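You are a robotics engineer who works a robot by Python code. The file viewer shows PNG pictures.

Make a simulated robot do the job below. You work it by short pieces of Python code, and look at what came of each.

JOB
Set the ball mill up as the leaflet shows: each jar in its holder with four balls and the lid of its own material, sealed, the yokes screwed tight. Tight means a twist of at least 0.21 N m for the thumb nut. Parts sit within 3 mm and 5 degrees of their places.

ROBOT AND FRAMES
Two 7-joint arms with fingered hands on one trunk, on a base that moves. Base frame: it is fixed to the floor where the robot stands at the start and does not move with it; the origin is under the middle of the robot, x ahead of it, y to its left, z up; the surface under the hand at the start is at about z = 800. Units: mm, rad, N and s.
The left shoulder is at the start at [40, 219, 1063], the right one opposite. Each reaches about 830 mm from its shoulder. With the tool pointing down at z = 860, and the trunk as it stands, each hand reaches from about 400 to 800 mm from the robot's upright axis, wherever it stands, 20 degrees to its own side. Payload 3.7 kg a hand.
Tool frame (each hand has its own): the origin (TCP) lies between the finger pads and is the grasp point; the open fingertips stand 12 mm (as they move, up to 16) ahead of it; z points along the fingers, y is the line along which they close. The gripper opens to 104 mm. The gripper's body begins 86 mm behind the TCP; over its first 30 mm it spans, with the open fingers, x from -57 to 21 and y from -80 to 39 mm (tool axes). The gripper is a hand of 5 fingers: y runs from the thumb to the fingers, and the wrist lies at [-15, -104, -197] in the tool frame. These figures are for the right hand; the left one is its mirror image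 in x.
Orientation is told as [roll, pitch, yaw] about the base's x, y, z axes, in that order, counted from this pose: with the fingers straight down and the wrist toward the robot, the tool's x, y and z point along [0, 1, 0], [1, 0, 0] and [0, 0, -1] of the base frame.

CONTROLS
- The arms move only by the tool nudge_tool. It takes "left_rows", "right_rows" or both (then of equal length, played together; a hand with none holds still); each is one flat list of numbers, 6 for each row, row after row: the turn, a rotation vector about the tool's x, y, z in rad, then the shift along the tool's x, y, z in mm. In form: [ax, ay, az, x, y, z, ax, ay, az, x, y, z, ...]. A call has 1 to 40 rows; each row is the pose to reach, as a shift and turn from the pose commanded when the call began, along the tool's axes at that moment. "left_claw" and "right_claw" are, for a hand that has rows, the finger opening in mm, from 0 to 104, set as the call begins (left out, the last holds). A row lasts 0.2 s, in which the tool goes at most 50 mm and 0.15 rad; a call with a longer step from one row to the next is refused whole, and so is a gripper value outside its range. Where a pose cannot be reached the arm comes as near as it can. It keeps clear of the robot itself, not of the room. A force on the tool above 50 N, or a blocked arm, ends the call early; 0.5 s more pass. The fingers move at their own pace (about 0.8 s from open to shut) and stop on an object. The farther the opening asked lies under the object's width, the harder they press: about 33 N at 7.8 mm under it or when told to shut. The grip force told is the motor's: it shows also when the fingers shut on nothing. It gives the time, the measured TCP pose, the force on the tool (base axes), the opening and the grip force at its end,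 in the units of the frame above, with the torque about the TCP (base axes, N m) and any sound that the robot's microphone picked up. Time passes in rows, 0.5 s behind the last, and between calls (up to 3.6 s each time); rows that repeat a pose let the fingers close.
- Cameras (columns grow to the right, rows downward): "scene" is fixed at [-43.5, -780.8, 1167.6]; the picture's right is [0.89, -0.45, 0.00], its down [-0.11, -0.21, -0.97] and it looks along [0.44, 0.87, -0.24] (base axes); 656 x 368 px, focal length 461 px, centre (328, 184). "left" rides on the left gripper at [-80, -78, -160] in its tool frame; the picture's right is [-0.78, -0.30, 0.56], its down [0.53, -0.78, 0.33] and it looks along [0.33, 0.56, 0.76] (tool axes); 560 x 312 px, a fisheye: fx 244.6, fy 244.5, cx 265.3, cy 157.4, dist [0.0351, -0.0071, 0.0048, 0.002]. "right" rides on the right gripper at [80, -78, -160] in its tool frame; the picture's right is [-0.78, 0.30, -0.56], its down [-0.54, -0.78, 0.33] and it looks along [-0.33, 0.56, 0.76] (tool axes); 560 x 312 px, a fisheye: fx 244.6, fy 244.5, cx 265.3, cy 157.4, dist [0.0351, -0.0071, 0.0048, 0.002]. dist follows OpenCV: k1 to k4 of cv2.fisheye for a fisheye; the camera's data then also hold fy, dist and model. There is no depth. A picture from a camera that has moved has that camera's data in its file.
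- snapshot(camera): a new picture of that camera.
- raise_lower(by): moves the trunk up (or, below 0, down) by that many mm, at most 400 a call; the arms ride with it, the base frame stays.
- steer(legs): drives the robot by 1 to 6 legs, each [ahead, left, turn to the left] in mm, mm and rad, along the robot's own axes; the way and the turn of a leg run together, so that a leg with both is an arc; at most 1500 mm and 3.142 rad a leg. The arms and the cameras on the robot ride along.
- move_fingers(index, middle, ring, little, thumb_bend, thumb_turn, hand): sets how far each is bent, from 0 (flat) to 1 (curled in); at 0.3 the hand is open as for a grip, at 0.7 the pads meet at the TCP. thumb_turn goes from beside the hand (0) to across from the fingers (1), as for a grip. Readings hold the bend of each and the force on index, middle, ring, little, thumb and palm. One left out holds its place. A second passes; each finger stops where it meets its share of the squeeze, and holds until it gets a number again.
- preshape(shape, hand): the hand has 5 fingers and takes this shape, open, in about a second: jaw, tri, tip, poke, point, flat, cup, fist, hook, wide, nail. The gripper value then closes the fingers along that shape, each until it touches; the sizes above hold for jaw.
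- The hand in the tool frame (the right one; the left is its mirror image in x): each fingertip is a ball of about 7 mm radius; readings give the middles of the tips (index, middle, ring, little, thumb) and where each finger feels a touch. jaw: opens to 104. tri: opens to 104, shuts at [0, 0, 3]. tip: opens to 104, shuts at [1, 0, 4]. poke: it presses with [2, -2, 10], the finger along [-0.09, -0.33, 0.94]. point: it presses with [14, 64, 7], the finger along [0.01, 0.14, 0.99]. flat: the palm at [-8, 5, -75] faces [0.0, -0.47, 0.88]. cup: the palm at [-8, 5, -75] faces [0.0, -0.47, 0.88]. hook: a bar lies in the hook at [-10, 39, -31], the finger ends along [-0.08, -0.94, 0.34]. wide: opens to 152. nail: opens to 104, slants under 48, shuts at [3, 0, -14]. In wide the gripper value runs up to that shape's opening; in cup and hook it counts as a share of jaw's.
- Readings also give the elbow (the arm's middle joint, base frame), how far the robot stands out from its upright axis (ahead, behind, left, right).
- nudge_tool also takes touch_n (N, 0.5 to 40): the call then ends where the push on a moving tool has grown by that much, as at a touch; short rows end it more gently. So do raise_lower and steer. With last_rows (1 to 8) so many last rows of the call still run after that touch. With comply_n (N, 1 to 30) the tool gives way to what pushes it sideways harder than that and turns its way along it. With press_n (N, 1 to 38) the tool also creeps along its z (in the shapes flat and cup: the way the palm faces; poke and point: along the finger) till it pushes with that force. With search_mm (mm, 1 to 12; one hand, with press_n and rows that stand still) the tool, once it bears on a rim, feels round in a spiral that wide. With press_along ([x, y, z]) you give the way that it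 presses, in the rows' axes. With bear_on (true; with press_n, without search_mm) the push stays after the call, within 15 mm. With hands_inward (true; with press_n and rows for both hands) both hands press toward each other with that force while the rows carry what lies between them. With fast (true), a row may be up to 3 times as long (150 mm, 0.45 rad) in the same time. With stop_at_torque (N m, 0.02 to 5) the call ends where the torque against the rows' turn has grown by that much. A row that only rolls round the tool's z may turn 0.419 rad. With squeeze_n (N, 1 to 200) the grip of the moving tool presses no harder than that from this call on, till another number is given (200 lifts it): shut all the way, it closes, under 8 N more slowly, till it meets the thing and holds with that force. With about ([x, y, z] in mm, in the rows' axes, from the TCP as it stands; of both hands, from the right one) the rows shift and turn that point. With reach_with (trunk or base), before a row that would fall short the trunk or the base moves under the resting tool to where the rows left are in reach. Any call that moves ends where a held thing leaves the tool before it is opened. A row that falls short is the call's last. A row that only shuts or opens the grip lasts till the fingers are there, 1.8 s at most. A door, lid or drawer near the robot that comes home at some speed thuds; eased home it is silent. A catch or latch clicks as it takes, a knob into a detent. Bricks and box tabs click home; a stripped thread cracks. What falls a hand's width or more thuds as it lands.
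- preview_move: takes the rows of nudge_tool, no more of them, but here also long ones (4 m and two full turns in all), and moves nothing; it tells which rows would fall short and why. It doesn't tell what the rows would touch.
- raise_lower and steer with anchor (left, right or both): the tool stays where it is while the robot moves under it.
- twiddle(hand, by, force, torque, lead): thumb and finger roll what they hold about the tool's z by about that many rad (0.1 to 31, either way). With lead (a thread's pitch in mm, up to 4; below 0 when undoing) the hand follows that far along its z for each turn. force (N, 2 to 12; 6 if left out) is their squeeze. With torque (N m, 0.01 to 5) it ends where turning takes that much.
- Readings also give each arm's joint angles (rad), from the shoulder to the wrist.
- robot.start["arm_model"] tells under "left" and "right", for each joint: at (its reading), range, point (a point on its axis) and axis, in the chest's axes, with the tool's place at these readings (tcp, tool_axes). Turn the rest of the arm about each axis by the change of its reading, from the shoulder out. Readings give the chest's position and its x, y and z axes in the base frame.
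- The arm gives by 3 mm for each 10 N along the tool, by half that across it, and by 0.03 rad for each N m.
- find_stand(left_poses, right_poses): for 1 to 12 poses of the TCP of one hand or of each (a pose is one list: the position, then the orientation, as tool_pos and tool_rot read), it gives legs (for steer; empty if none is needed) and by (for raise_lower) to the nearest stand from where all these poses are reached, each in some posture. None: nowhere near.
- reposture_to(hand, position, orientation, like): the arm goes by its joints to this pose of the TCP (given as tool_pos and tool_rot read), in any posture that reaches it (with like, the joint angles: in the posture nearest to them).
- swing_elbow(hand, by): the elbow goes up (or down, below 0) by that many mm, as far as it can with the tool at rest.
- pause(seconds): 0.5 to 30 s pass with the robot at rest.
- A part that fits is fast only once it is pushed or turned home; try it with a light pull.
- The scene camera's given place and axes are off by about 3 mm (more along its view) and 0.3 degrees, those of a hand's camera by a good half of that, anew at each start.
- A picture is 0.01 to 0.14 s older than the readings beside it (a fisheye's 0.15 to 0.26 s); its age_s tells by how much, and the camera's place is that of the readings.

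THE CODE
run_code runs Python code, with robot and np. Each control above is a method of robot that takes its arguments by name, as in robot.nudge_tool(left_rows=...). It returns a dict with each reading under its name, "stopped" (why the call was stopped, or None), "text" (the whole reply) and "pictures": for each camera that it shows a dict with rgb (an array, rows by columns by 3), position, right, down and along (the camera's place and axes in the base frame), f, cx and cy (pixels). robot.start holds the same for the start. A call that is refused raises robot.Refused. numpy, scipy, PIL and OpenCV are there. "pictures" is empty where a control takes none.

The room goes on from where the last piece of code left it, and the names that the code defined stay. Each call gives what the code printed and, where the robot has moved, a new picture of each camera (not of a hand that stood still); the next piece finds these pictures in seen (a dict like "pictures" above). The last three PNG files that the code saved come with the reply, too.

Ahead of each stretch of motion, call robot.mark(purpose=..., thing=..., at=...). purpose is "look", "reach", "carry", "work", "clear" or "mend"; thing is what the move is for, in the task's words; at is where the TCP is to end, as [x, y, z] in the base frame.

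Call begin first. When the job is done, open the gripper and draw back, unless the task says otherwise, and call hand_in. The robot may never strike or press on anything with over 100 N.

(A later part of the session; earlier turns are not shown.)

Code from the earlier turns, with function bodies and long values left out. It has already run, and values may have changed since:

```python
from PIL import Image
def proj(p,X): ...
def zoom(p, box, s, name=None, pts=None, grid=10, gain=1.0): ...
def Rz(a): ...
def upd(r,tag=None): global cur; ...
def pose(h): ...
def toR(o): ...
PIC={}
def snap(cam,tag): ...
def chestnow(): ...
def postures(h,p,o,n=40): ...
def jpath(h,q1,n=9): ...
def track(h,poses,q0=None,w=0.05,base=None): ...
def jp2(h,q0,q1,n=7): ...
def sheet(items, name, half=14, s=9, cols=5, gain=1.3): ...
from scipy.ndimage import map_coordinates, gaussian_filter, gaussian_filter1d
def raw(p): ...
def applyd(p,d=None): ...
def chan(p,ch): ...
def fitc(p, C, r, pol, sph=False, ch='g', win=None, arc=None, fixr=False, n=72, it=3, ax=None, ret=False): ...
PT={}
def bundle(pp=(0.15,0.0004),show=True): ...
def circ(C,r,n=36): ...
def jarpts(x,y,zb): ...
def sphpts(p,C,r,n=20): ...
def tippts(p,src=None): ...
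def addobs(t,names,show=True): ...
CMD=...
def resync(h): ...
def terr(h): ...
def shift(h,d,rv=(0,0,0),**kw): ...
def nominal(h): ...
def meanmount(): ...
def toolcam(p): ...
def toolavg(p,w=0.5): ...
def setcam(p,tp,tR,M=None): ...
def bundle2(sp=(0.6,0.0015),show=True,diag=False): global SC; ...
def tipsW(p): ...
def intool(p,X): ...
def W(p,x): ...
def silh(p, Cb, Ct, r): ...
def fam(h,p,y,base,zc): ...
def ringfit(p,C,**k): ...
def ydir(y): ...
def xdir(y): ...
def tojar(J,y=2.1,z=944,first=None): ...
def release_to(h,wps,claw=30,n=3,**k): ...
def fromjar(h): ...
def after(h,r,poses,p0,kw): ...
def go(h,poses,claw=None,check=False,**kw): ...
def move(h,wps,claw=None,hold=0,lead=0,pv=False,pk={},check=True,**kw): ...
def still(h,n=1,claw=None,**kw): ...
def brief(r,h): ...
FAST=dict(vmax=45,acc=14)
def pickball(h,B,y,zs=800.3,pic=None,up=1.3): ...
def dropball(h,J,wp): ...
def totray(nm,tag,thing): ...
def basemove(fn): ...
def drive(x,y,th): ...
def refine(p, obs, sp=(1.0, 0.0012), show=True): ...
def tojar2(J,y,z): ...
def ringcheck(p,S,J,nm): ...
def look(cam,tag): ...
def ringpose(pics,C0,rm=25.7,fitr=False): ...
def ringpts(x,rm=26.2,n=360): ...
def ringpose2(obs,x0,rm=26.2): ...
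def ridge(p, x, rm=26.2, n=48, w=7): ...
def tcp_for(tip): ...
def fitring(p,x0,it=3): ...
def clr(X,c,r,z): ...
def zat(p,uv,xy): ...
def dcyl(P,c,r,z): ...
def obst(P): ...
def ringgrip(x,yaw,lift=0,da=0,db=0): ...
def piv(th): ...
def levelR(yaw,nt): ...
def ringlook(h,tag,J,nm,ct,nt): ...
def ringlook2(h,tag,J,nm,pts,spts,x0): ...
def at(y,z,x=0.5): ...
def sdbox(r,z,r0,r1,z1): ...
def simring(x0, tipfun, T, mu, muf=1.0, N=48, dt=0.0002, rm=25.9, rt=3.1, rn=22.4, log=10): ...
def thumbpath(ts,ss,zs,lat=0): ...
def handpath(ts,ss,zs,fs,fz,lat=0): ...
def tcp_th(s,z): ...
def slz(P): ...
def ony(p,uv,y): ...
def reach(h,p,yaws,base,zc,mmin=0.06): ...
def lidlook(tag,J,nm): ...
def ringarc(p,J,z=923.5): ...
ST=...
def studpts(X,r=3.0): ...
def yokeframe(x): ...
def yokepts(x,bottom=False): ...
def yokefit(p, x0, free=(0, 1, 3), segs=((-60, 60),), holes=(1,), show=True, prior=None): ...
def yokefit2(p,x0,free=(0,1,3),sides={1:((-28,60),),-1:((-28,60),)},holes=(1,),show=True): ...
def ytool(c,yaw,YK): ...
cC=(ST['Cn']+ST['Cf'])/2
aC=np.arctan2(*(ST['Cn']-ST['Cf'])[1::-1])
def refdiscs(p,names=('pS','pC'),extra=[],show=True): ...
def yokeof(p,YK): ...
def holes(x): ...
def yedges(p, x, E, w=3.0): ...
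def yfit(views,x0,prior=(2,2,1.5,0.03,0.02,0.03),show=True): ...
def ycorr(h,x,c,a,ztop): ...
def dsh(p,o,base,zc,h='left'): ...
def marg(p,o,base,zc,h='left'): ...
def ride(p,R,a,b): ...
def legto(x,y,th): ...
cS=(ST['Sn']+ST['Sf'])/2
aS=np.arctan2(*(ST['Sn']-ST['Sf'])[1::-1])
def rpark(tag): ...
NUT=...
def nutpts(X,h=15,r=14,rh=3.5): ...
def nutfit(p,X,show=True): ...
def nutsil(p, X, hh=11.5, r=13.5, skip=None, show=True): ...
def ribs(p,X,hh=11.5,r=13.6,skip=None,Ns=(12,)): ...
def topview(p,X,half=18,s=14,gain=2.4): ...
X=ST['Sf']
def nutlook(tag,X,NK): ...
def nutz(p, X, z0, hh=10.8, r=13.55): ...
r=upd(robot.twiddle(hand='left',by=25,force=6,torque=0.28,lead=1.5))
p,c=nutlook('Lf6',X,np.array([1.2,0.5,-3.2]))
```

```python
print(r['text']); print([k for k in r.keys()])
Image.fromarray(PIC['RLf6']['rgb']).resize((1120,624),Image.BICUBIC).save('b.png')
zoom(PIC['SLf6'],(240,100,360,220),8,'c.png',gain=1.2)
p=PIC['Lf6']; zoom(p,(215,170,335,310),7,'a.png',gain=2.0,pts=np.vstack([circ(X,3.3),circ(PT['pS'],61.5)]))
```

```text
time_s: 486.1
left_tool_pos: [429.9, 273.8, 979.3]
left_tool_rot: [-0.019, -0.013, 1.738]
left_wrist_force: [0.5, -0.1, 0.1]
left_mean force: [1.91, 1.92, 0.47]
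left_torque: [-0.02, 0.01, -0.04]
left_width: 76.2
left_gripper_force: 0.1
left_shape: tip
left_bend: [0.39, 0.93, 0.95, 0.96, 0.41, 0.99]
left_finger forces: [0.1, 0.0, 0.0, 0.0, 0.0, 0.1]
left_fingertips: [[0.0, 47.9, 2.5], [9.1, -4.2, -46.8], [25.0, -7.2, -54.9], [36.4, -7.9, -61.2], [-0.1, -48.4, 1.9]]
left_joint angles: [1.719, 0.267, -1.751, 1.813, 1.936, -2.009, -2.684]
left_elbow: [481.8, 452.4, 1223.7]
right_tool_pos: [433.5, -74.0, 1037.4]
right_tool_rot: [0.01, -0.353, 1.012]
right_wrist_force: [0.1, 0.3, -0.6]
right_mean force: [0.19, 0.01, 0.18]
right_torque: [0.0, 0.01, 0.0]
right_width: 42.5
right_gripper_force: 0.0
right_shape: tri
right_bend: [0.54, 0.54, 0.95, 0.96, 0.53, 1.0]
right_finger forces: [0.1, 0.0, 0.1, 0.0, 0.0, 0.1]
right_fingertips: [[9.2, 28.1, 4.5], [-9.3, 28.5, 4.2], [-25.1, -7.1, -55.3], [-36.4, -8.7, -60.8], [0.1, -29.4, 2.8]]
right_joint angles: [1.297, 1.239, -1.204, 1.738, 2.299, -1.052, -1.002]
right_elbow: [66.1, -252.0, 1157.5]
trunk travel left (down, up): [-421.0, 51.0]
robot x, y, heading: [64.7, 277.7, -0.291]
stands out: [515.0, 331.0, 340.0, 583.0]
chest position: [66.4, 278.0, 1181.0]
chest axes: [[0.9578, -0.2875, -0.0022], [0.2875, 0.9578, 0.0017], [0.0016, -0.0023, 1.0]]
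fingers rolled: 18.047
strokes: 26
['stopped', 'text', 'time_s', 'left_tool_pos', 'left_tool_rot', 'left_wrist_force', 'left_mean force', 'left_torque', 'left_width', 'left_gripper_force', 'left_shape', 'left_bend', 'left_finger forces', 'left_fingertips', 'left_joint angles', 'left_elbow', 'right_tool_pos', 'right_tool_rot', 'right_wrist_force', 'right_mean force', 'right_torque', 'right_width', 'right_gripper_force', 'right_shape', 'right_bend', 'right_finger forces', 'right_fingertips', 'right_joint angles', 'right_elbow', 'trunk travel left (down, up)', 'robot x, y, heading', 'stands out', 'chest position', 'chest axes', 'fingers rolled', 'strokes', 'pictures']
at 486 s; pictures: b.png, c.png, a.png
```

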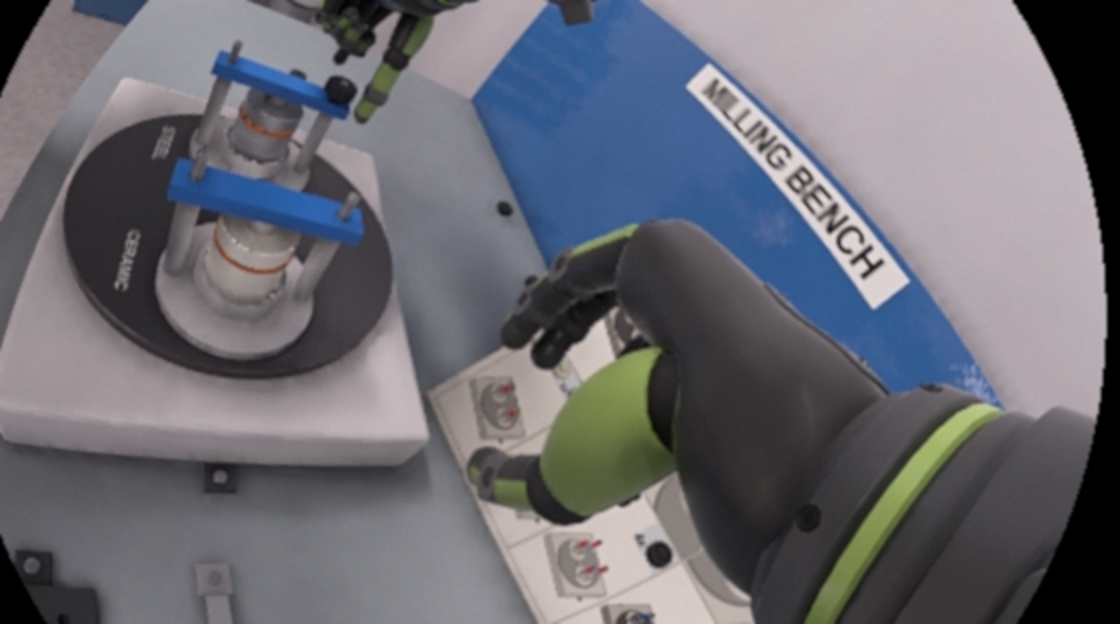

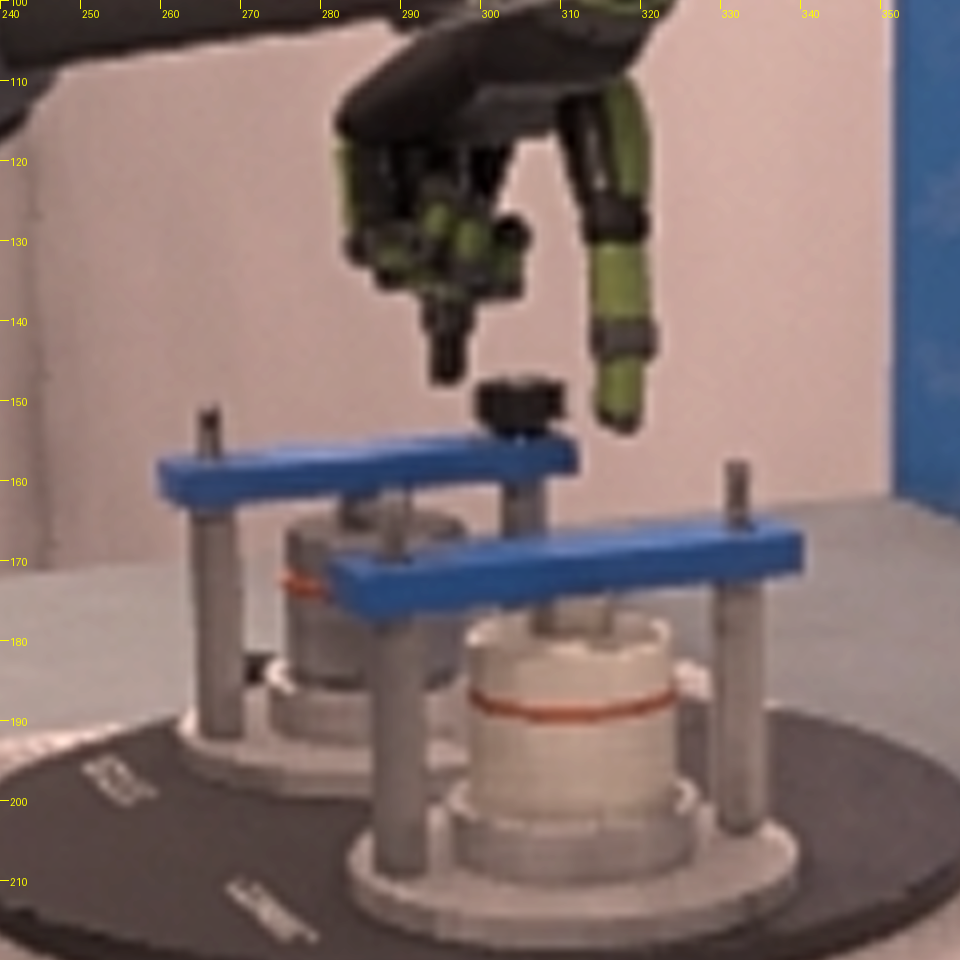

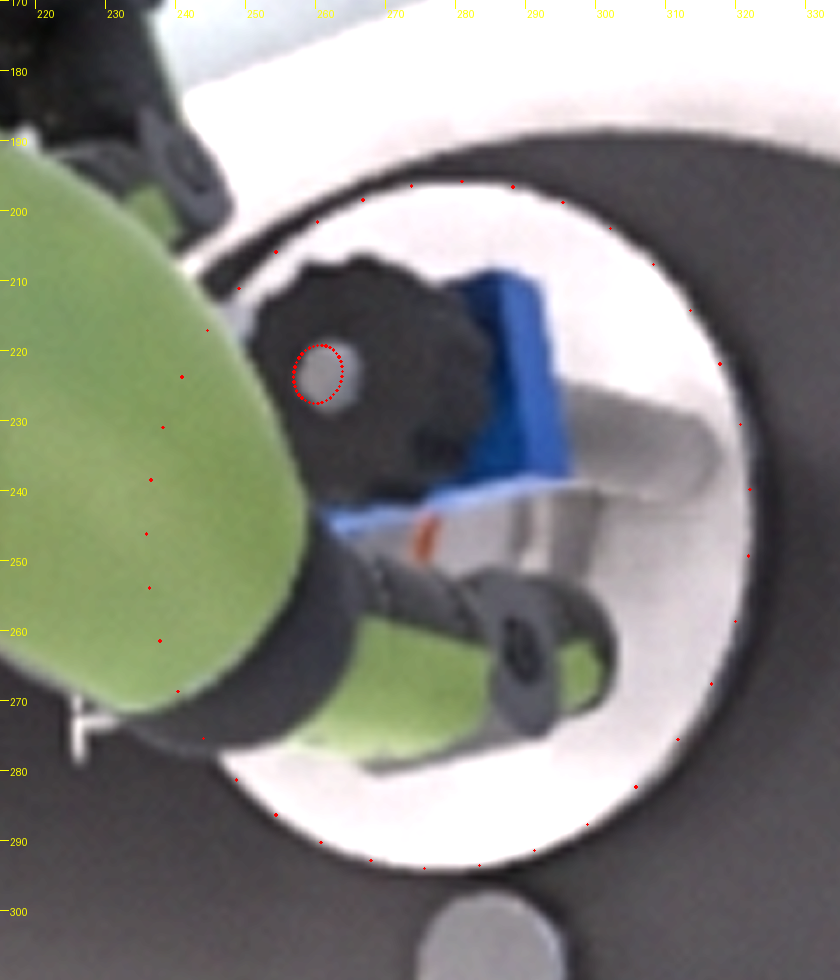

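```python
def avg(cam,tag,n=6):
    ims=[look(cam,tag)['rgb'].astype(float) for i in range(n)]; p=PIC[tag]; p['rgb']=np.clip(np.mean(ims,0)+0.5,0,255).astype(np.uint8); return p
S=avg('scene','Sg1'); p=refdiscs(avg('left','Lg1'),names=('pS',))
for z in (976.3,):
    P=np.vstack([circ(np.r_[X[:2],z],14),circ(np.r_[X[:2],z-10.5],14),circ(np.r_[X[:2],z-15],9),circ(X,3.4)])
sheet([('Sg1',np.r_[X[:2],968],'',None,10),('Sg1',np.r_[X[:2],968],'seated model',P,10),('Lg1',np.r_[X[:2],975],'',None,24),('Lg1',np.r_[X[:2],975],'seated model',np.vstack([P,circ(np.r_[X[:2],z],3.6)]),24)],'a.png',half=30,s=10,cols=2,gain=1.8)
g=S['rgb'].astype(int).mean(2).round().astype(int); print(np.arange(298,313)); [print(v,g[v,298:313]) for v in range(145,158)]
print(proj(S,X),proj(S,np.r_[X[:2],961.3]))
```

```text
refined [430.5 274.5 979.4] d [ 0.5  0.7 -0.2] [ 0.0001 -0.0001 -0.    ] res [[0.0, -0.0]]
[298 299 300 301 302 303 304 305 306 307 308 309 310 311 312]
145 [ 62 148 142 138 139 142 141 140 141 141 141 140 140 140 143]
146 [ 65 147 144 141 141 141 144 142 141 143 142 144 143 142 141]
147 [ 89 148 144 133 121 109 125 113 103 102 108 133 134 142 142]
148 [133 135  77  58  55  53  74  80  70  52  49  57  66 120 143]
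149 [144 108  40  20  26  24  32  37  32  27  22  15  44 119 144]
150 [141 104  39  19  27  25  26  26  25  28  24  19  48 122 145]
151 [140 103  40  18  26  24  26  28  25  26  22  16  45 119 144]
152 [139 108  46  21  24  24  26  30  26  25  28  45  59 109 140]
153 [142 140  89  49  25  22  24  28  27  30  46 105 123 144 144]
154 [128 116 110  79  36  18  16  31  14  16  31  72 100 137 143]
155 [ 95  79  80  75  62  47  48  76  43  45  52  56  59  76 109]
156 [81 71 68 66 61 64 61 65 56 57 56 55 52 52 90]
157 [62 60 61 60 59 60 61 59 56 56 56 56 55 48 76]
[304.98465944 147.2968175 ] [305.12275131 154.89796597]
at 486 s; pictures: a.png
```

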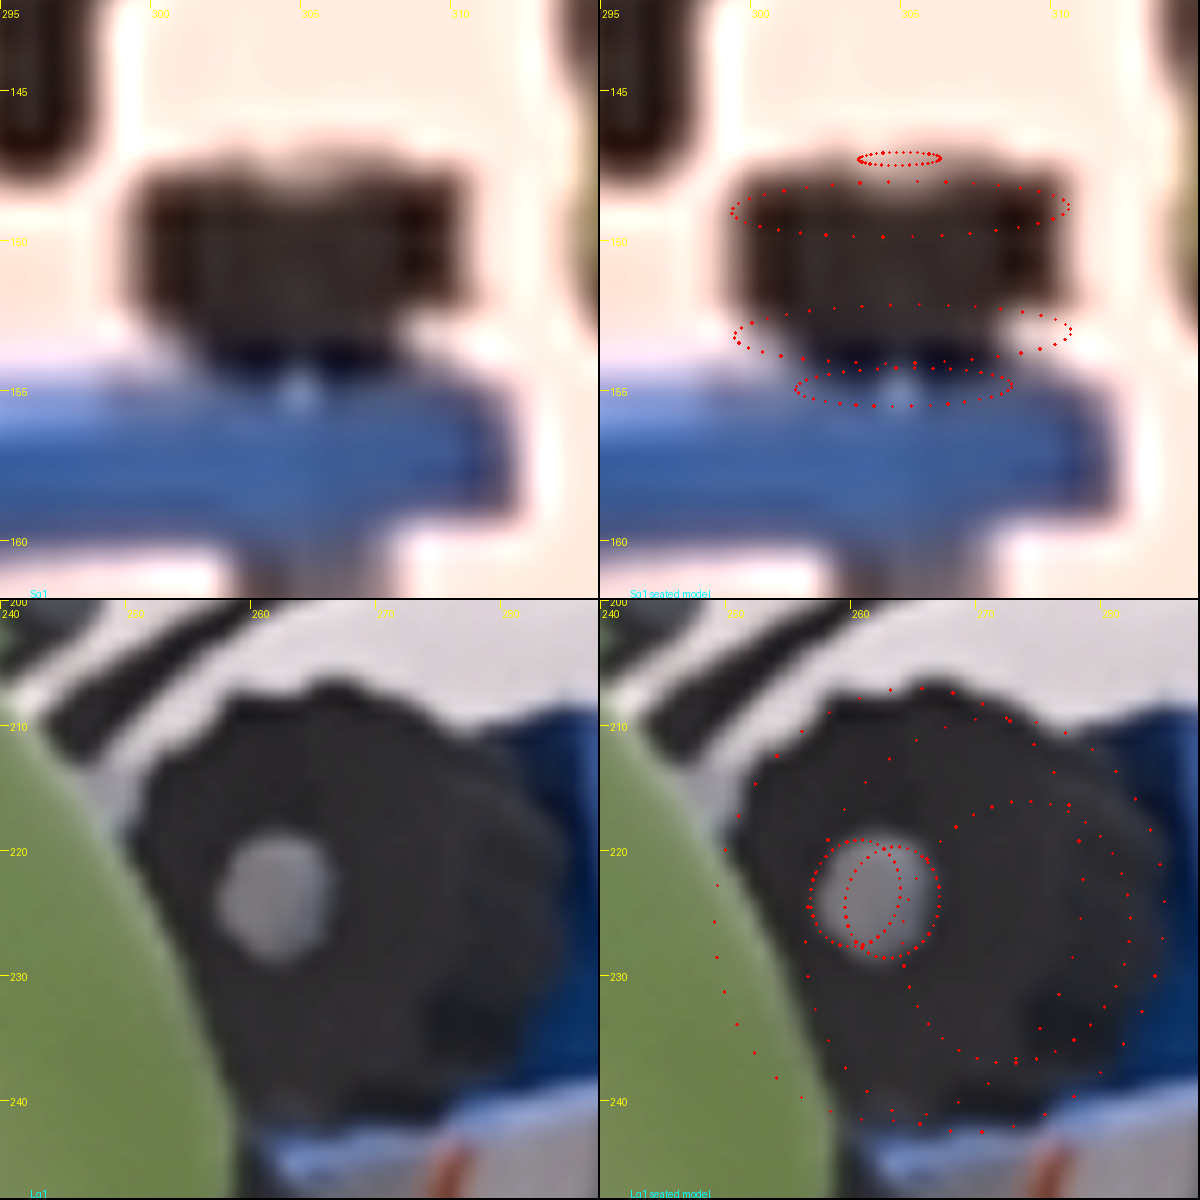

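```python
robot.mark(purpose='mend',thing='first thumb nut',at=[421,261.4,977.2])
resync('left'); p0,R0=CMD['left']; t=np.array([421.3,262.3,977.6]); y0=1.738-2*np.pi
ps=[]
for i,k in enumerate((0.15,0.45,0.8,1.0)):
    ps.append((p0+(t-p0)*k,toR((-0.019*(1-k),-0.013*(1-k),y0+0.13*(i+1)))))
y=y0+0.52
for a in np.cumsum([0.2,0.27,0.3,0.3,0.3,0.3,0.3,0.22,0.11,0.035]): ps.append((t,toR(y+a)))
print(y+a)
r=go('left',ps,check=True)
p=refdiscs(avg('left','Lg2',3)); S=avg('scene','Sg2',3); print(intool(p,X).round(1),nutz(p,X,978))
sheet([('Lg2',np.r_[X[:2],975],'',circ(X,3.6),35),('Sg2',np.r_[X[:2],968],'',None,15)],'a.png',half=30,s=10,cols=2,gain=1.8)
```

```text
-1.6901853071795867
t 489.3 stop  | left [422.6, 263.5, 978.1] [-0.001, -0.002, -1.683] F [-0.5, 0.2, -0.2] T [-0.02, 0.01, -0.02] w 76.2 g 0.0
   ff [0.0, 0.1, 0.0, 0.0, 0.0, 0.1] q [1.99, 0.887, -2.082, 2.238, 1.796, -0.63, -0.201] elb [423.2, 645.9, 1259.4]
   >> left joints allow a turn about the tool's z of: [3.316, -0.175]
   err [1.3 1.2 0.5] [-0.002  0.001  0.007] 14 rows
refined [420.5 264.8 977.4] d [-1.7  0.4 -0.9] [ 0.0005  0.0001 -0.0045] res [[-0.2, 0.1], [0.6, -0.2]]
[ 0.9  3.4 -3.1] (976.61, [(24, 1.3), (19, -1.74)])
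at 489 s; pictures: scene, left, a.png
```

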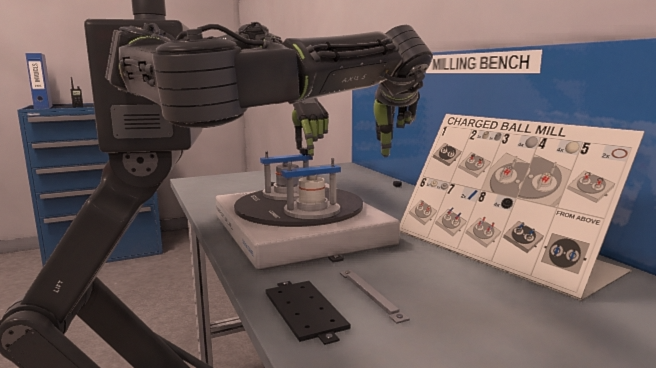

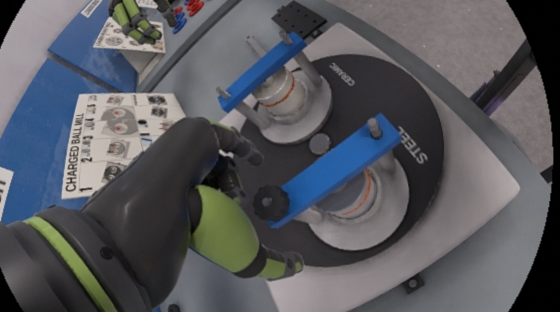

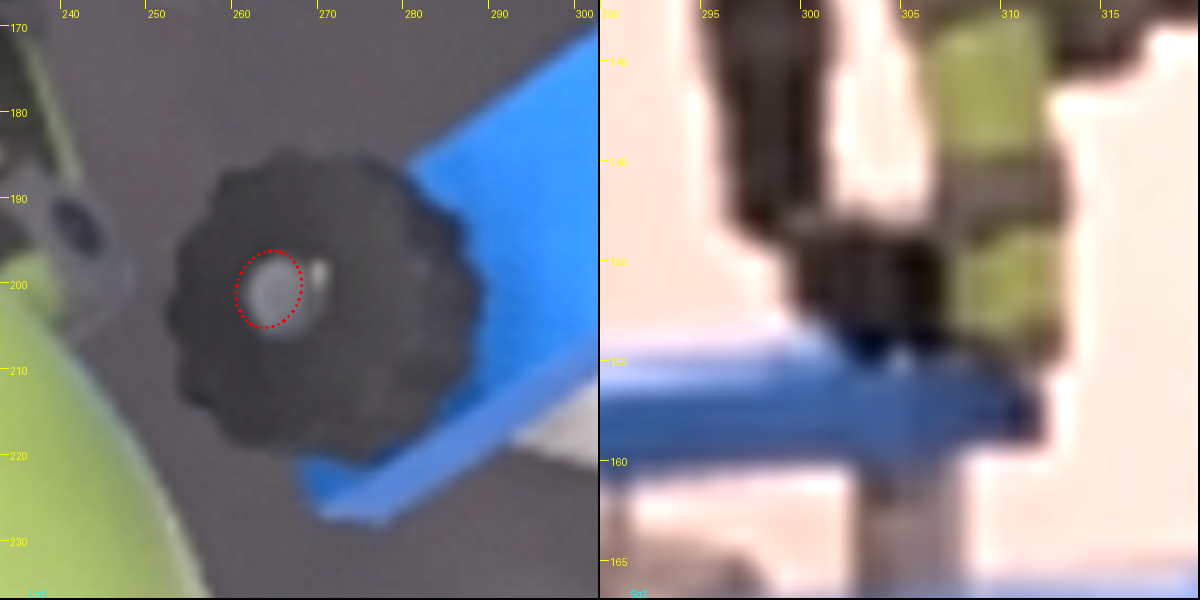

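```python
robot.mark(purpose='work',thing='first thumb nut',at=[421,261.4,976])
p0,R0=CMD['left']; d=R0@np.array([0.2,3.2,0]); d[2]=-0.3
r=go('left',[(p0+d*0.6,R0),(p0+d,R0)],claw=40)
r=upd(robot.twiddle(hand='left',by=14,force=7,lead=1.2)); brief(r,'left'); print(r['stopped'])
p=refdiscs(avg('left','Lg3',3)); S=avg('scene','Sg3',3); print(intool(p,X).round(1),nutz(p,X,977))
sheet([('Lg3',np.r_[X[:2],975],'',circ(X,3.6),35),('Sg3',np.r_[X[:2],968],'',None,15)],'a.png',half=30,s=10,cols=2,gain=1.8)
```

```text
t 490.2 stop  | left [421.3, 259.3, 977.6] [-0.001, -0.002, -1.684] F [0.3, -0.1, -0.5] T [0.01, -0.01, -0.01] w 43.8 g 3.1
   ff [0.0, 0.1, 0.1, 0.1, 0.1, 0.0] q [1.997, 0.866, -2.103, 2.231, 1.796, -0.611, -0.197] elb [425.4, 644.2, 1268.7]
   >> left joints allow a turn about the tool's z of: [3.316, -0.175]
   err [0.2 0.2 0.3] [-0.002  0.001  0.006] 2 rows
t 544.0 stop it turns too hard, or the strokes slip, at about 0.12 N m | left [421.1, 260.0, 976.0] [-0.001, -0.002, -1.684] F [0.5, -0.2, 0.1] T [-0.01, -0.03, -0.03] w 31.0 g 0.0
   ff [0.0, 0.0, 0.0, 0.0, 0.1, 0.1] q [1.99, 0.864, -2.105, 2.229, 1.787, -0.606, -0.194] elb [428.4, 642.6, 1264.4]
   >> left_mean force: [0.0, 0.13, 0.07] / fingers rolled: 13.875 / strokes: 26
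it turns too hard, or the strokes slip, at about 0.12 N m
refined [421.2 260.5 973.7] d [-0.4  0.6 -1.8] [ 0.0005 -0.0001 -0.0007] res [[-0.1, 0.0], [0.1, 0.0]]
[-0.3 -0.8 -6.8] (976.64, [(24, 0.83), (19, -1.36)])
at 544 s; pictures: scene, left, a.png
```

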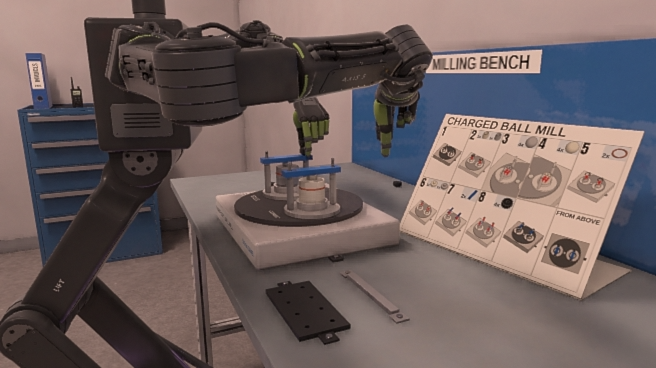

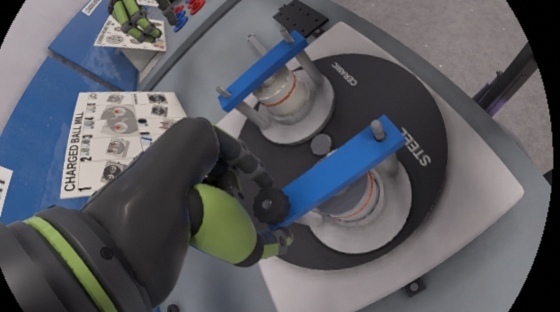

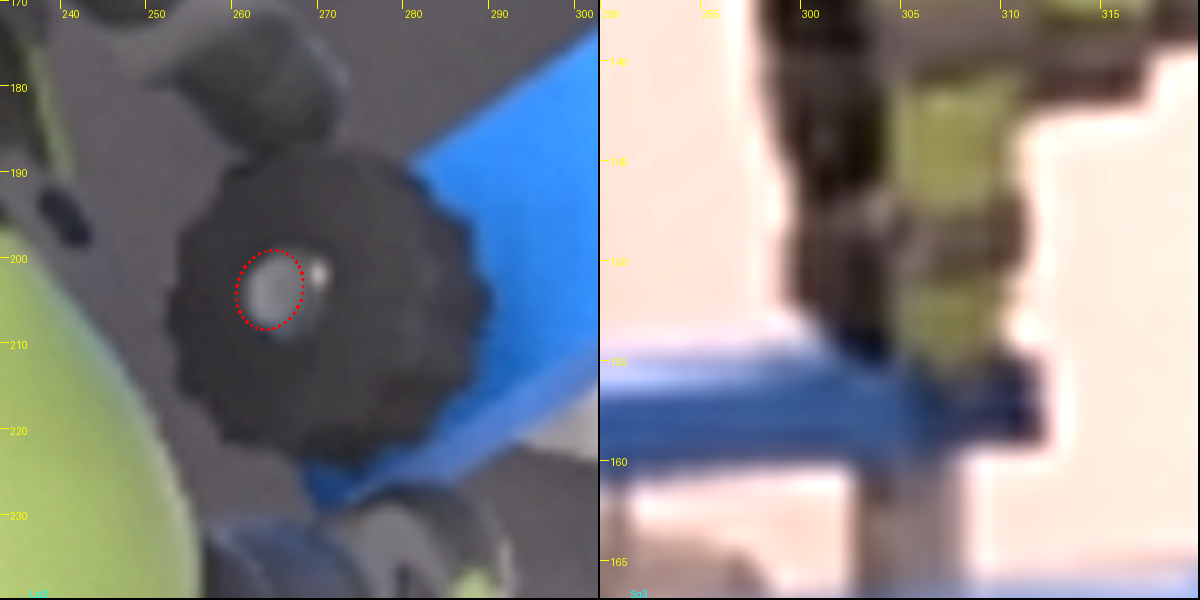

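```python
def topview2(p,X,half=20,s=12,gain=2.6): return topview(p,X,half,s,gain)
def ribs2(p,X,z,hh=10.5,r=13.6):
    img=gaussian_filter(p['rgb'][...,2].astype(float),0.3); AN=[];b=[];K=[]
    C0=np.r_[X[:2],z]
    for an in np.linspace(0,2*np.pi,240,endpoint=False):
        e=np.array([np.cos(an),np.sin(an),0]); k=(p['position']-C0-r*e)@e
        if abs(k)<15 or abs((p['eR'].T@e)[1])>0.75: continue
        C=C0 if k<0 else C0-[0,0,hh]; s=np.linspace(-3,3,31); uv=proj(p,C+np.outer(r+s,e)); I=map_coordinates(img,[uv[:,1],uv[:,0]],order=3); lo,hi=I[:5].mean(),I[-4:].mean()
        if hi-lo>8:
            j=np.where(I<(lo+hi)/2)[0][-1]
            if j<30: AN.append(an); K.append(k>0); b.append(s[j]+0.2*((lo+hi)/2-I[j])/(I[j+1]-I[j]))
    AN=np.array(AN);b=np.array(b);K=np.array(K,float)
    A=np.c_[K,1-K,np.cos(AN),np.sin(AN),np.cos(12*AN),np.sin(12*AN)]; x=np.linalg.lstsq(A,b,rcond=3e-2)[0]; return round(np.hypot(*x[4:]),2),round(np.arctan2(x[5],x[4])/12,3)
for t,z in (('Lf4',982.5),('Lf5',980.5),('Lg1',977.5),('Lg2',977.5),('Lg3',977.5)): print(t,ribs2(PIC[t],X,z))
Image.fromarray(np.hstack([topview2(PIC[t],np.r_[X[:2],977.5]) for t in ('Lg1','Lg2','Lg3')])).save('a.png')
for t in ('Sg1','Sg2','Sg3'):
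    g=PIC[t]['rgb'].astype(int)[...,0]; print(t); [print(v,g[v,298:306]) for v in range(151,157)]
```

```text
Lf4 (0.63, 0.064)
Lf5 (0.49, 0.212)
Lg1 (0.58, -0.064)
Lg2 (0.48, 0.089)
Lg3 (0.44, 0.043)
Sg1
151 [159 118  50  24  30  28  30  32]
152 [158 123  57  27  28  28  29  33]
153 [157 153  97  53  27  24  25  29]
154 [131 120 112  79  34  15  12  27]
155 [84 71 72 66 52 36 36 64]
156 [59 52 50 49 43 45 42 46]
Sg2
151 [161 118  50  29  30  26  32  22]
152 [158 123  57  29  27  25  30  23]
153 [156 150  93  55  26  21  24  20]
154 [130 118 109  80  33   7   5  22]
155 [85 70 69 63 46 18 22 60]
156 [61 47 43 41 34 37 39 43]
Sg3
151 [159 118  51  38  34  24  33  58]
152 [158 124  64  37  32  24  33  62]
153 [156 154 112  55  27  22  29  60]
154 [129 122 111  71  25  12  15  51]
155 [82 70 67 59 38 22 18 44]
156 [57 47 40 33 31 38 37 34]
at 544 s; pictures: a.png
```

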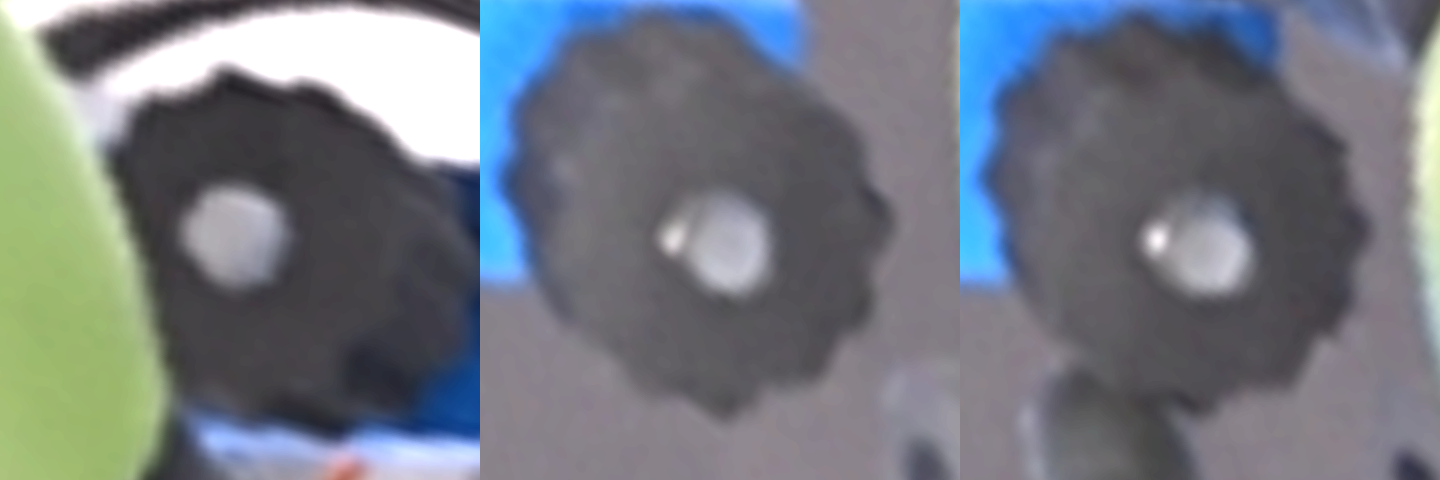

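```python
resync('left'); p0,R0=CMD['left']; R1=Rz(-0.1)@R0
r=go('left',[(p0+[0,0.3,1.0],R1)])
r=still('left',2,claw=0,squeeze_n=20)
p=look('left','Lh0'); print(ribs2(refdiscs(p,show=False),X,977.5))
p0,R0=CMD['left']
r=go('left',[(p0,Rz(-0.04*i)@R0) for i in range(1,21)],stop_at_torque=0.26); print(r['stopped'],r['left_fingertips'])
p=refdiscs(avg('left','Lh1',3)); S=avg('scene','Sh1',3); print(intool(p,X).round(1),nutz(p,X,977),ribs2(p,X,977.5))
sheet([('Lh0',np.r_[X[:2],975],'',None,35),('Lh1',np.r_[X[:2],975],'',circ(X,3.6),35),('Sh1',np.r_[X[:2],968],'',None,15)],'a.png',half=28,s=10,cols=3,gain=1.8)
```

```text
t 544.6 stop  | left [420.4, 260.6, 976.7] [-0.002, 0.001, -1.786] F [-0.6, 0.1, -0.4] T [0.0, 0.0, 0.03] w 32.1 g 0.0
   ff [0.1, 0.1, 0.1, 0.0, 0.0, 0.0] q [1.948, 0.864, -2.051, 2.19, 1.902, -0.663, -0.38] elb [428.5, 640.1, 1255.9]
   >> left joints allow a turn about the tool's z of: [3.142, -0.175]
   err [-0.7  0.3 -0.3] [ 0.003  0.    -0.002] 1 rows
t 546.1 stop  | left [422.3, 261.6, 975.4] [-0.003, 0.002, -1.78] F [1.7, 2.6, -0.4] T [0.03, 0.0, 0.16] w 25.5 g 20.2
   ff [14.5, 0.0, 0.1, 0.1, 19.5, 0.0] q [1.95, 0.866, -2.056, 2.192, 1.894, -0.66, -0.37] elb [429.4, 641.3, 1258.1]
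   >> left_mean force: [0.47, 0.95, 0.0] / left_touch: [[-9.3, 12.1, 4.4], -, -, -, [-1.1, -15.2, 2.9]] / left joints allow a turn about the tool's z of: [3.142, -0.175]
   err [ 1.2  1.3 -1.6] [0.004 0.001 0.004] 2 rows
(0.53, 0.03)
t 551.0 stop  | left [413.2, 270.1, 974.0] [-0.017, 0.0, -2.597] F [-15.1, 18.7, -0.1] T [0.02, 0.06, -0.07] w 8.6 g 20.2
   ff [23.3, 0.0, 0.1, 0.0, 0.0, 0.1] q [1.756, 0.703, -1.834, 1.895, 2.299, -1.185, -1.318] elb [459.4, 592.6, 1223.7]
   >> left_touch: [[-1.8, 3.9, 1.9], -, -, -, -] / left joints allow a turn about the tool's z of: [2.443, -1.047]
   err [-7.9  9.8 -3. ] [ 0.015  0.007 -0.013] 20 rows
None [[-4.6, 5.4, 2.2], [9.2, -3.6, -59.0], [25.2, -4.8, -64.9], [37.2, -5.4, -71.1], [-7.9, -2.4, 0.7]]
refined [412.8 270.2 974. ] d [-0.4 -0.1  0.1] [-0.      0.0001  0.    ] res [[-0.0, -0.0]]
[11.6 -2.5 -6.7] (984.37, [(17, -0.19)]) (0.87, 0.213)
at 551 s; pictures: scene, right, left, a.png
```

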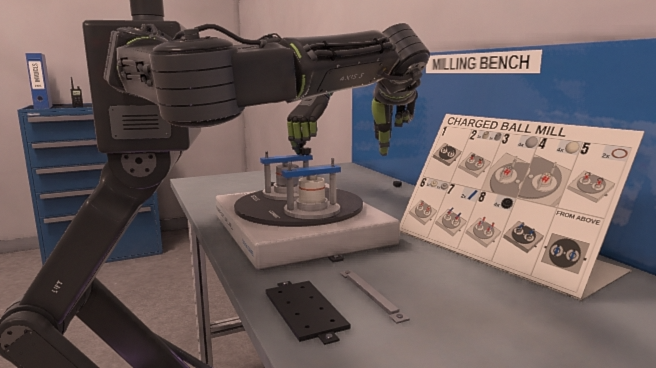

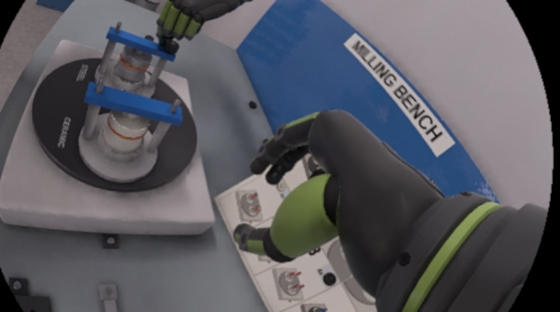

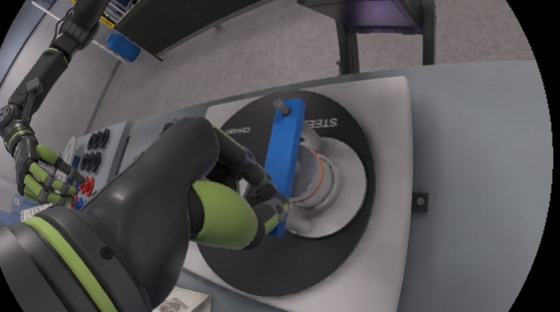

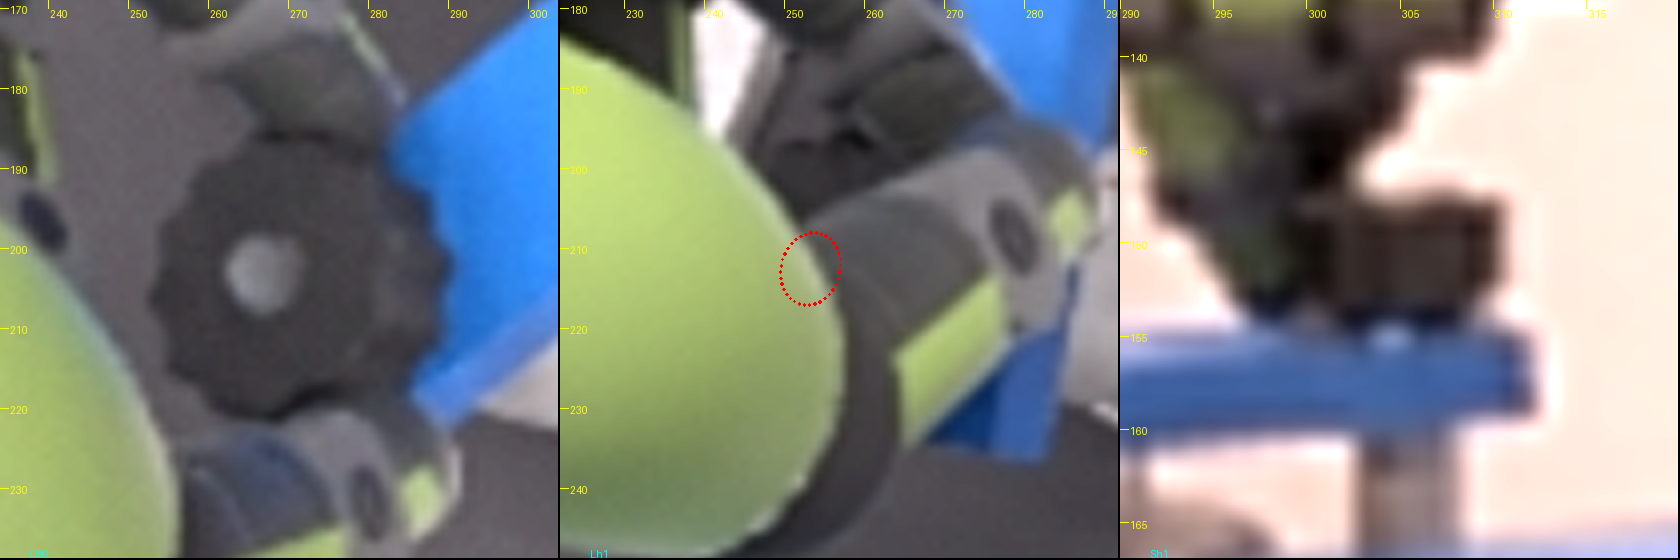

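```python
robot.mark(purpose='mend',thing='first thumb nut',at=[411,274,1005])
p0,R0=CMD['left']; a=pose('left')[0]; 
ps=[(np.r_[(a[:2]+p0[:2])/2,977],R0),(np.r_[a[:2]+[-1.5,2],978],R0),(np.r_[a[:2]+[-3,4],984],R0),(np.r_[a[:2]+[-3,6],996],R0),(np.r_[a[:2]+[-2,12],1008],R0)]
r=go('left',ps,check=True)
S=avg('scene','Si1',4); Rq=rpark('Ri1'); p=refdiscs(look('left','Li1'))
P=np.vstack([circ(ST[k],3.4) for k in ST]+[yokepts(np.r_[cS[:2],961.5,aS,0,0]),yokepts(np.r_[cC[:2],961.5,aC,0,0])])
zoom(S,(245,130,355,220),9,'a.png',gain=1.3,pts=P)
sheet([('Li1',np.r_[X[:2],975],'',circ(X,3.4),35),('Ri1',np.r_[cS[:2],965],'',P,45)],'b.png',half=30,s=10,gain=1.7)
print(ribs2(p,X,977.5))
for t in ('Lg1','Ln','Lm3'):
    try: c=nutsil(PIC[t],NUT['D']); print(ribs(PIC[t],c))
    except Exception as e: print(t,e)
```

```text
t 552.6 stop stopped in row 5 (left hand): the held thing left the tool; the comman | left [412.4, 276.8, 998.9] [-0.004, -0.001, -2.586] F [0.0, 0.4, 0.3] T [0.02, 0.01, 0.0] w 0.2 g 20.1
   ff [0.0, 0.1, 0.0, 0.0, 0.1, 0.0] q [1.787, 0.761, -1.787, 1.943, 2.316, -1.22, -1.288] elb [452.0, 604.6, 1230.8]
   >> left joints allow a turn about the tool's z of: [2.443, -1.571]
   err [ 1.2 -5.3 -9.1] [ 0.003  0.001 -0.002] 5 rows
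   (resynced)
park shift 6 [-1.1   0.89  1.77 -3.85 -0.32 -0.9 ]
refined [411.5 278.3 998.4] d [-1.2  0.9 -0.1] [ 0.0002  0.0002 -0.0001] res [[0.0, -0.0]]
(0.4, 0.212)
nut outline [449.6 600.3 815.3] dr 0.04 56 in tool [-69.7 315.8 169.8]
[(12, 0.09, 0.246)]
nut outline [447.7 601.  815.3] dr 0.7 49 in tool [-145.  -215.8  270.5]
[(12, 0.29, -0.251)]
nut outline [447.7 601.  815.3] dr 0.7 49 in tool [-145.  -215.8  270.5]
[(12, 0.29, -0.25)]
at 553 s; pictures: scene, right, left, a.png, b.png
```

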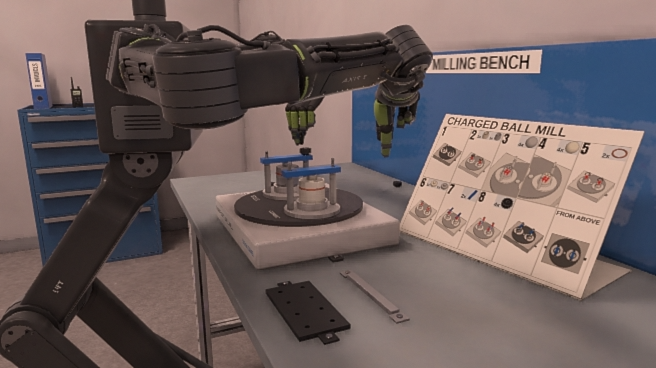

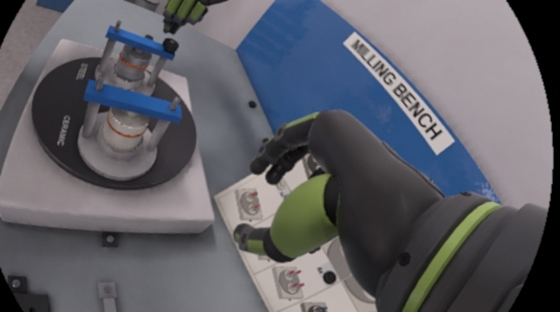

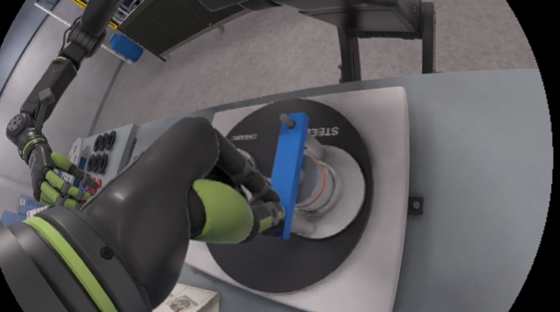

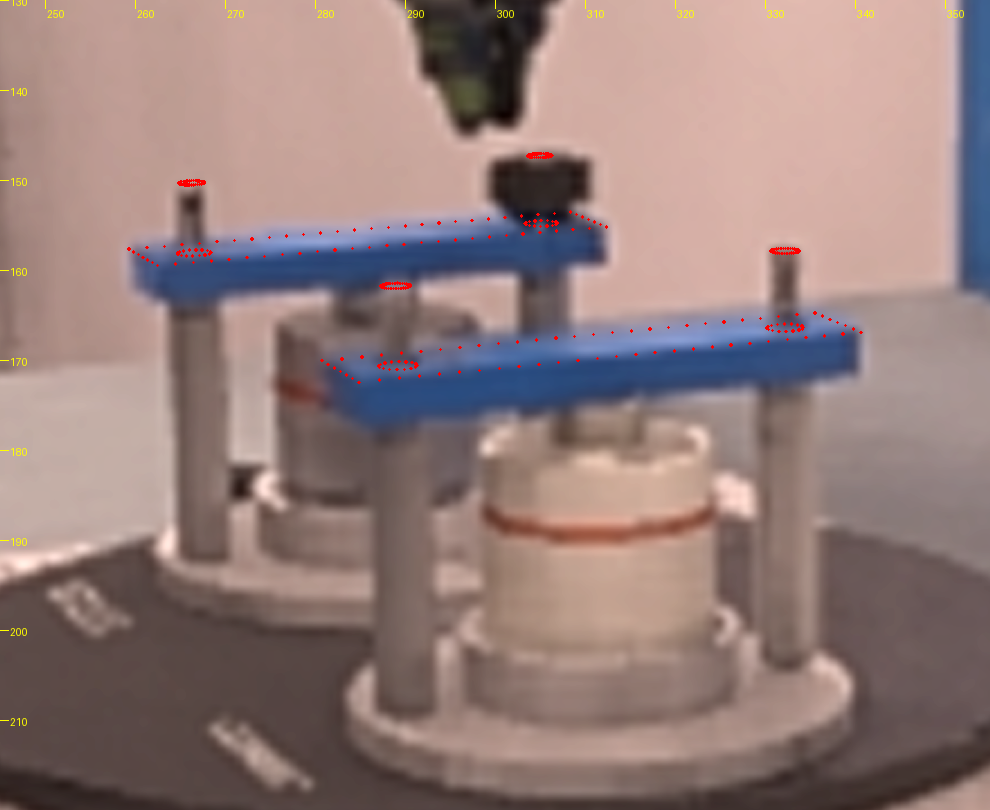

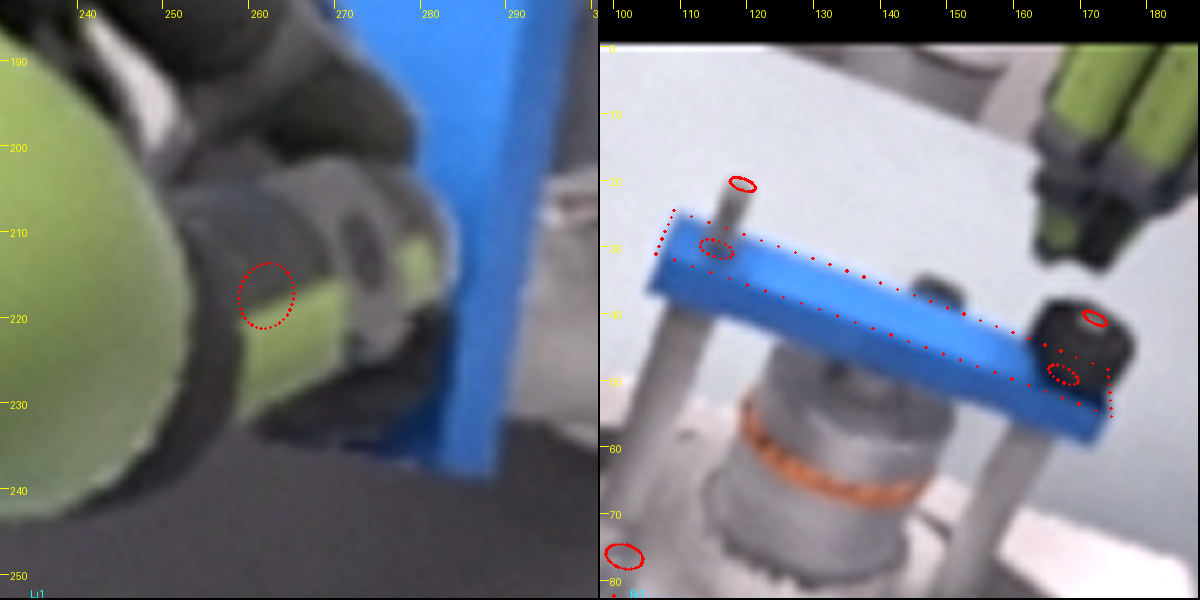

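```python
for t in ('Sg1','Si1'):
    g=PIC[t]['rgb'].astype(int).mean(2).round().astype(int); print(t); [print(v,g[v,298:313]) for v in (146,147,148,152,153,154,155,156)]
X=NUT['D']=np.array([448.2,600.8,815.3])
robot.mark(purpose='reach',thing='second thumb nut',at=[X[0],X[1],813.5])
p0,R0=CMD['left']
wp=[((p0[0]+2,p0[1]+40,1005),None),((440,480,960),None),((X[0],X[1],870),-2.08),((X[0],X[1],838),-2.08)]
move('left',wp+[((X[0],X[1],812),-2.08)],pv=True,pk=FAST)
r=move('left',wp,claw=44,squeeze_n=6,pk=dict(vmax=45,acc=14,vend=8))
p=look('left','Lj1'); c=nutsil(p,X,skip=lambda e:e[1]<-0.7); nutfit(p,c); print(ribs(p,c,skip=lambda e:e[1]<-0.7),r['left_fingertips'])
sheet([('Lj1',c,'',nutpts(c,10.8),40)],'a.png',half=35,s=10,gain=1.8)
```

```text
Sg1
146 [ 65 147 144 141 141 141 144 142 141 143 142 144 143 142 141]
147 [ 89 148 144 133 121 109 125 113 103 102 108 133 134 142 142]
148 [133 135  77  58  55  53  74  80  70  52  49  57  66 120 143]
152 [139 108  46  21  24  24  26  30  26  25  28  45  59 109 140]
153 [142 140  89  49  25  22  24  28  27  30  46 105 123 144 144]
154 [128 116 110  79  36  18  16  31  14  16  31  72 100 137 143]
155 [ 95  79  80  75  62  47  48  76  43  45  52  56  59  76 109]
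156 [81 71 68 66 61 64 61 65 56 57 56 55 52 52 90]
Si1
146 [140 144 145 146 146 144 143 142 143 144 143 144 142 142 140]
147 [140 145 144 135 122 106 117 105  98 102 108 134 134 143 142]
148 [139 130  73  53  46  43  66  67  62  46  45  56  67 121 142]
152 [138 108  52  24  28  29  30  34  33  31  33  48  65 120 141]
153 [141 142 107  50  28  29  29  34  34  29  47 105 122 145 144]
154 [129 125 123  85  42  21  15  32  20  16  34  76 100 136 144]
155 [107 100 100  93  80  48  44  77  45  47  52  61  63  79 111]
156 [90 84 76 74 65 65 64 68 59 62 62 62 58 56 94]
13 rows: every row is in reach
left fingertips at the last pose, as now bent (base frame): [[445.0, 596.0, 806.0], [458.0, 599.0, 860.0], [474.0, 594.0, 868.0], [484.0, 590.0, 875.0], [452.0, 603.0, 807.0]]
t 556.5 stop  | left [449.3, 598.9, 834.2] [0.003, 0.0, -2.083] F [-0.1, 0.2, -0.3] T [0.0, -0.05, -0.01] w 43.7 g 0.1
   ff [0.0, 0.0, 0.0, 0.0, 0.1, 0.0] q [1.454, 1.573, -1.946, 1.719, 2.185, -1.216, -1.922] elb [272.8, 779.2, 1168.8]
   >> left joints allow a turn about the tool's z of: [1.92, -1.222]
   err [ 1.1 -1.9 -3.8] [-0.001 -0.003 -0.003] 13 rows
nut outline [449.3 601.4 815.3] dr 0.47 42 in tool [-1.8 -1.3 18.6]
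nut hole [449.5 600.7 815.3] 0.19 1.0 in tool [-1.3 -0.8 18.6] uv [282.1 208.6]
[(12, 0.55, 0.26)] [[-0.2, 28.7, 4.3], [8.8, -3.3, -46.6], [24.8, -7.5, -56.2], [35.7, -9.3, -62.0], [0.8, -29.9, 2.6]]
at 556 s; pictures: scene, left, a.png
```

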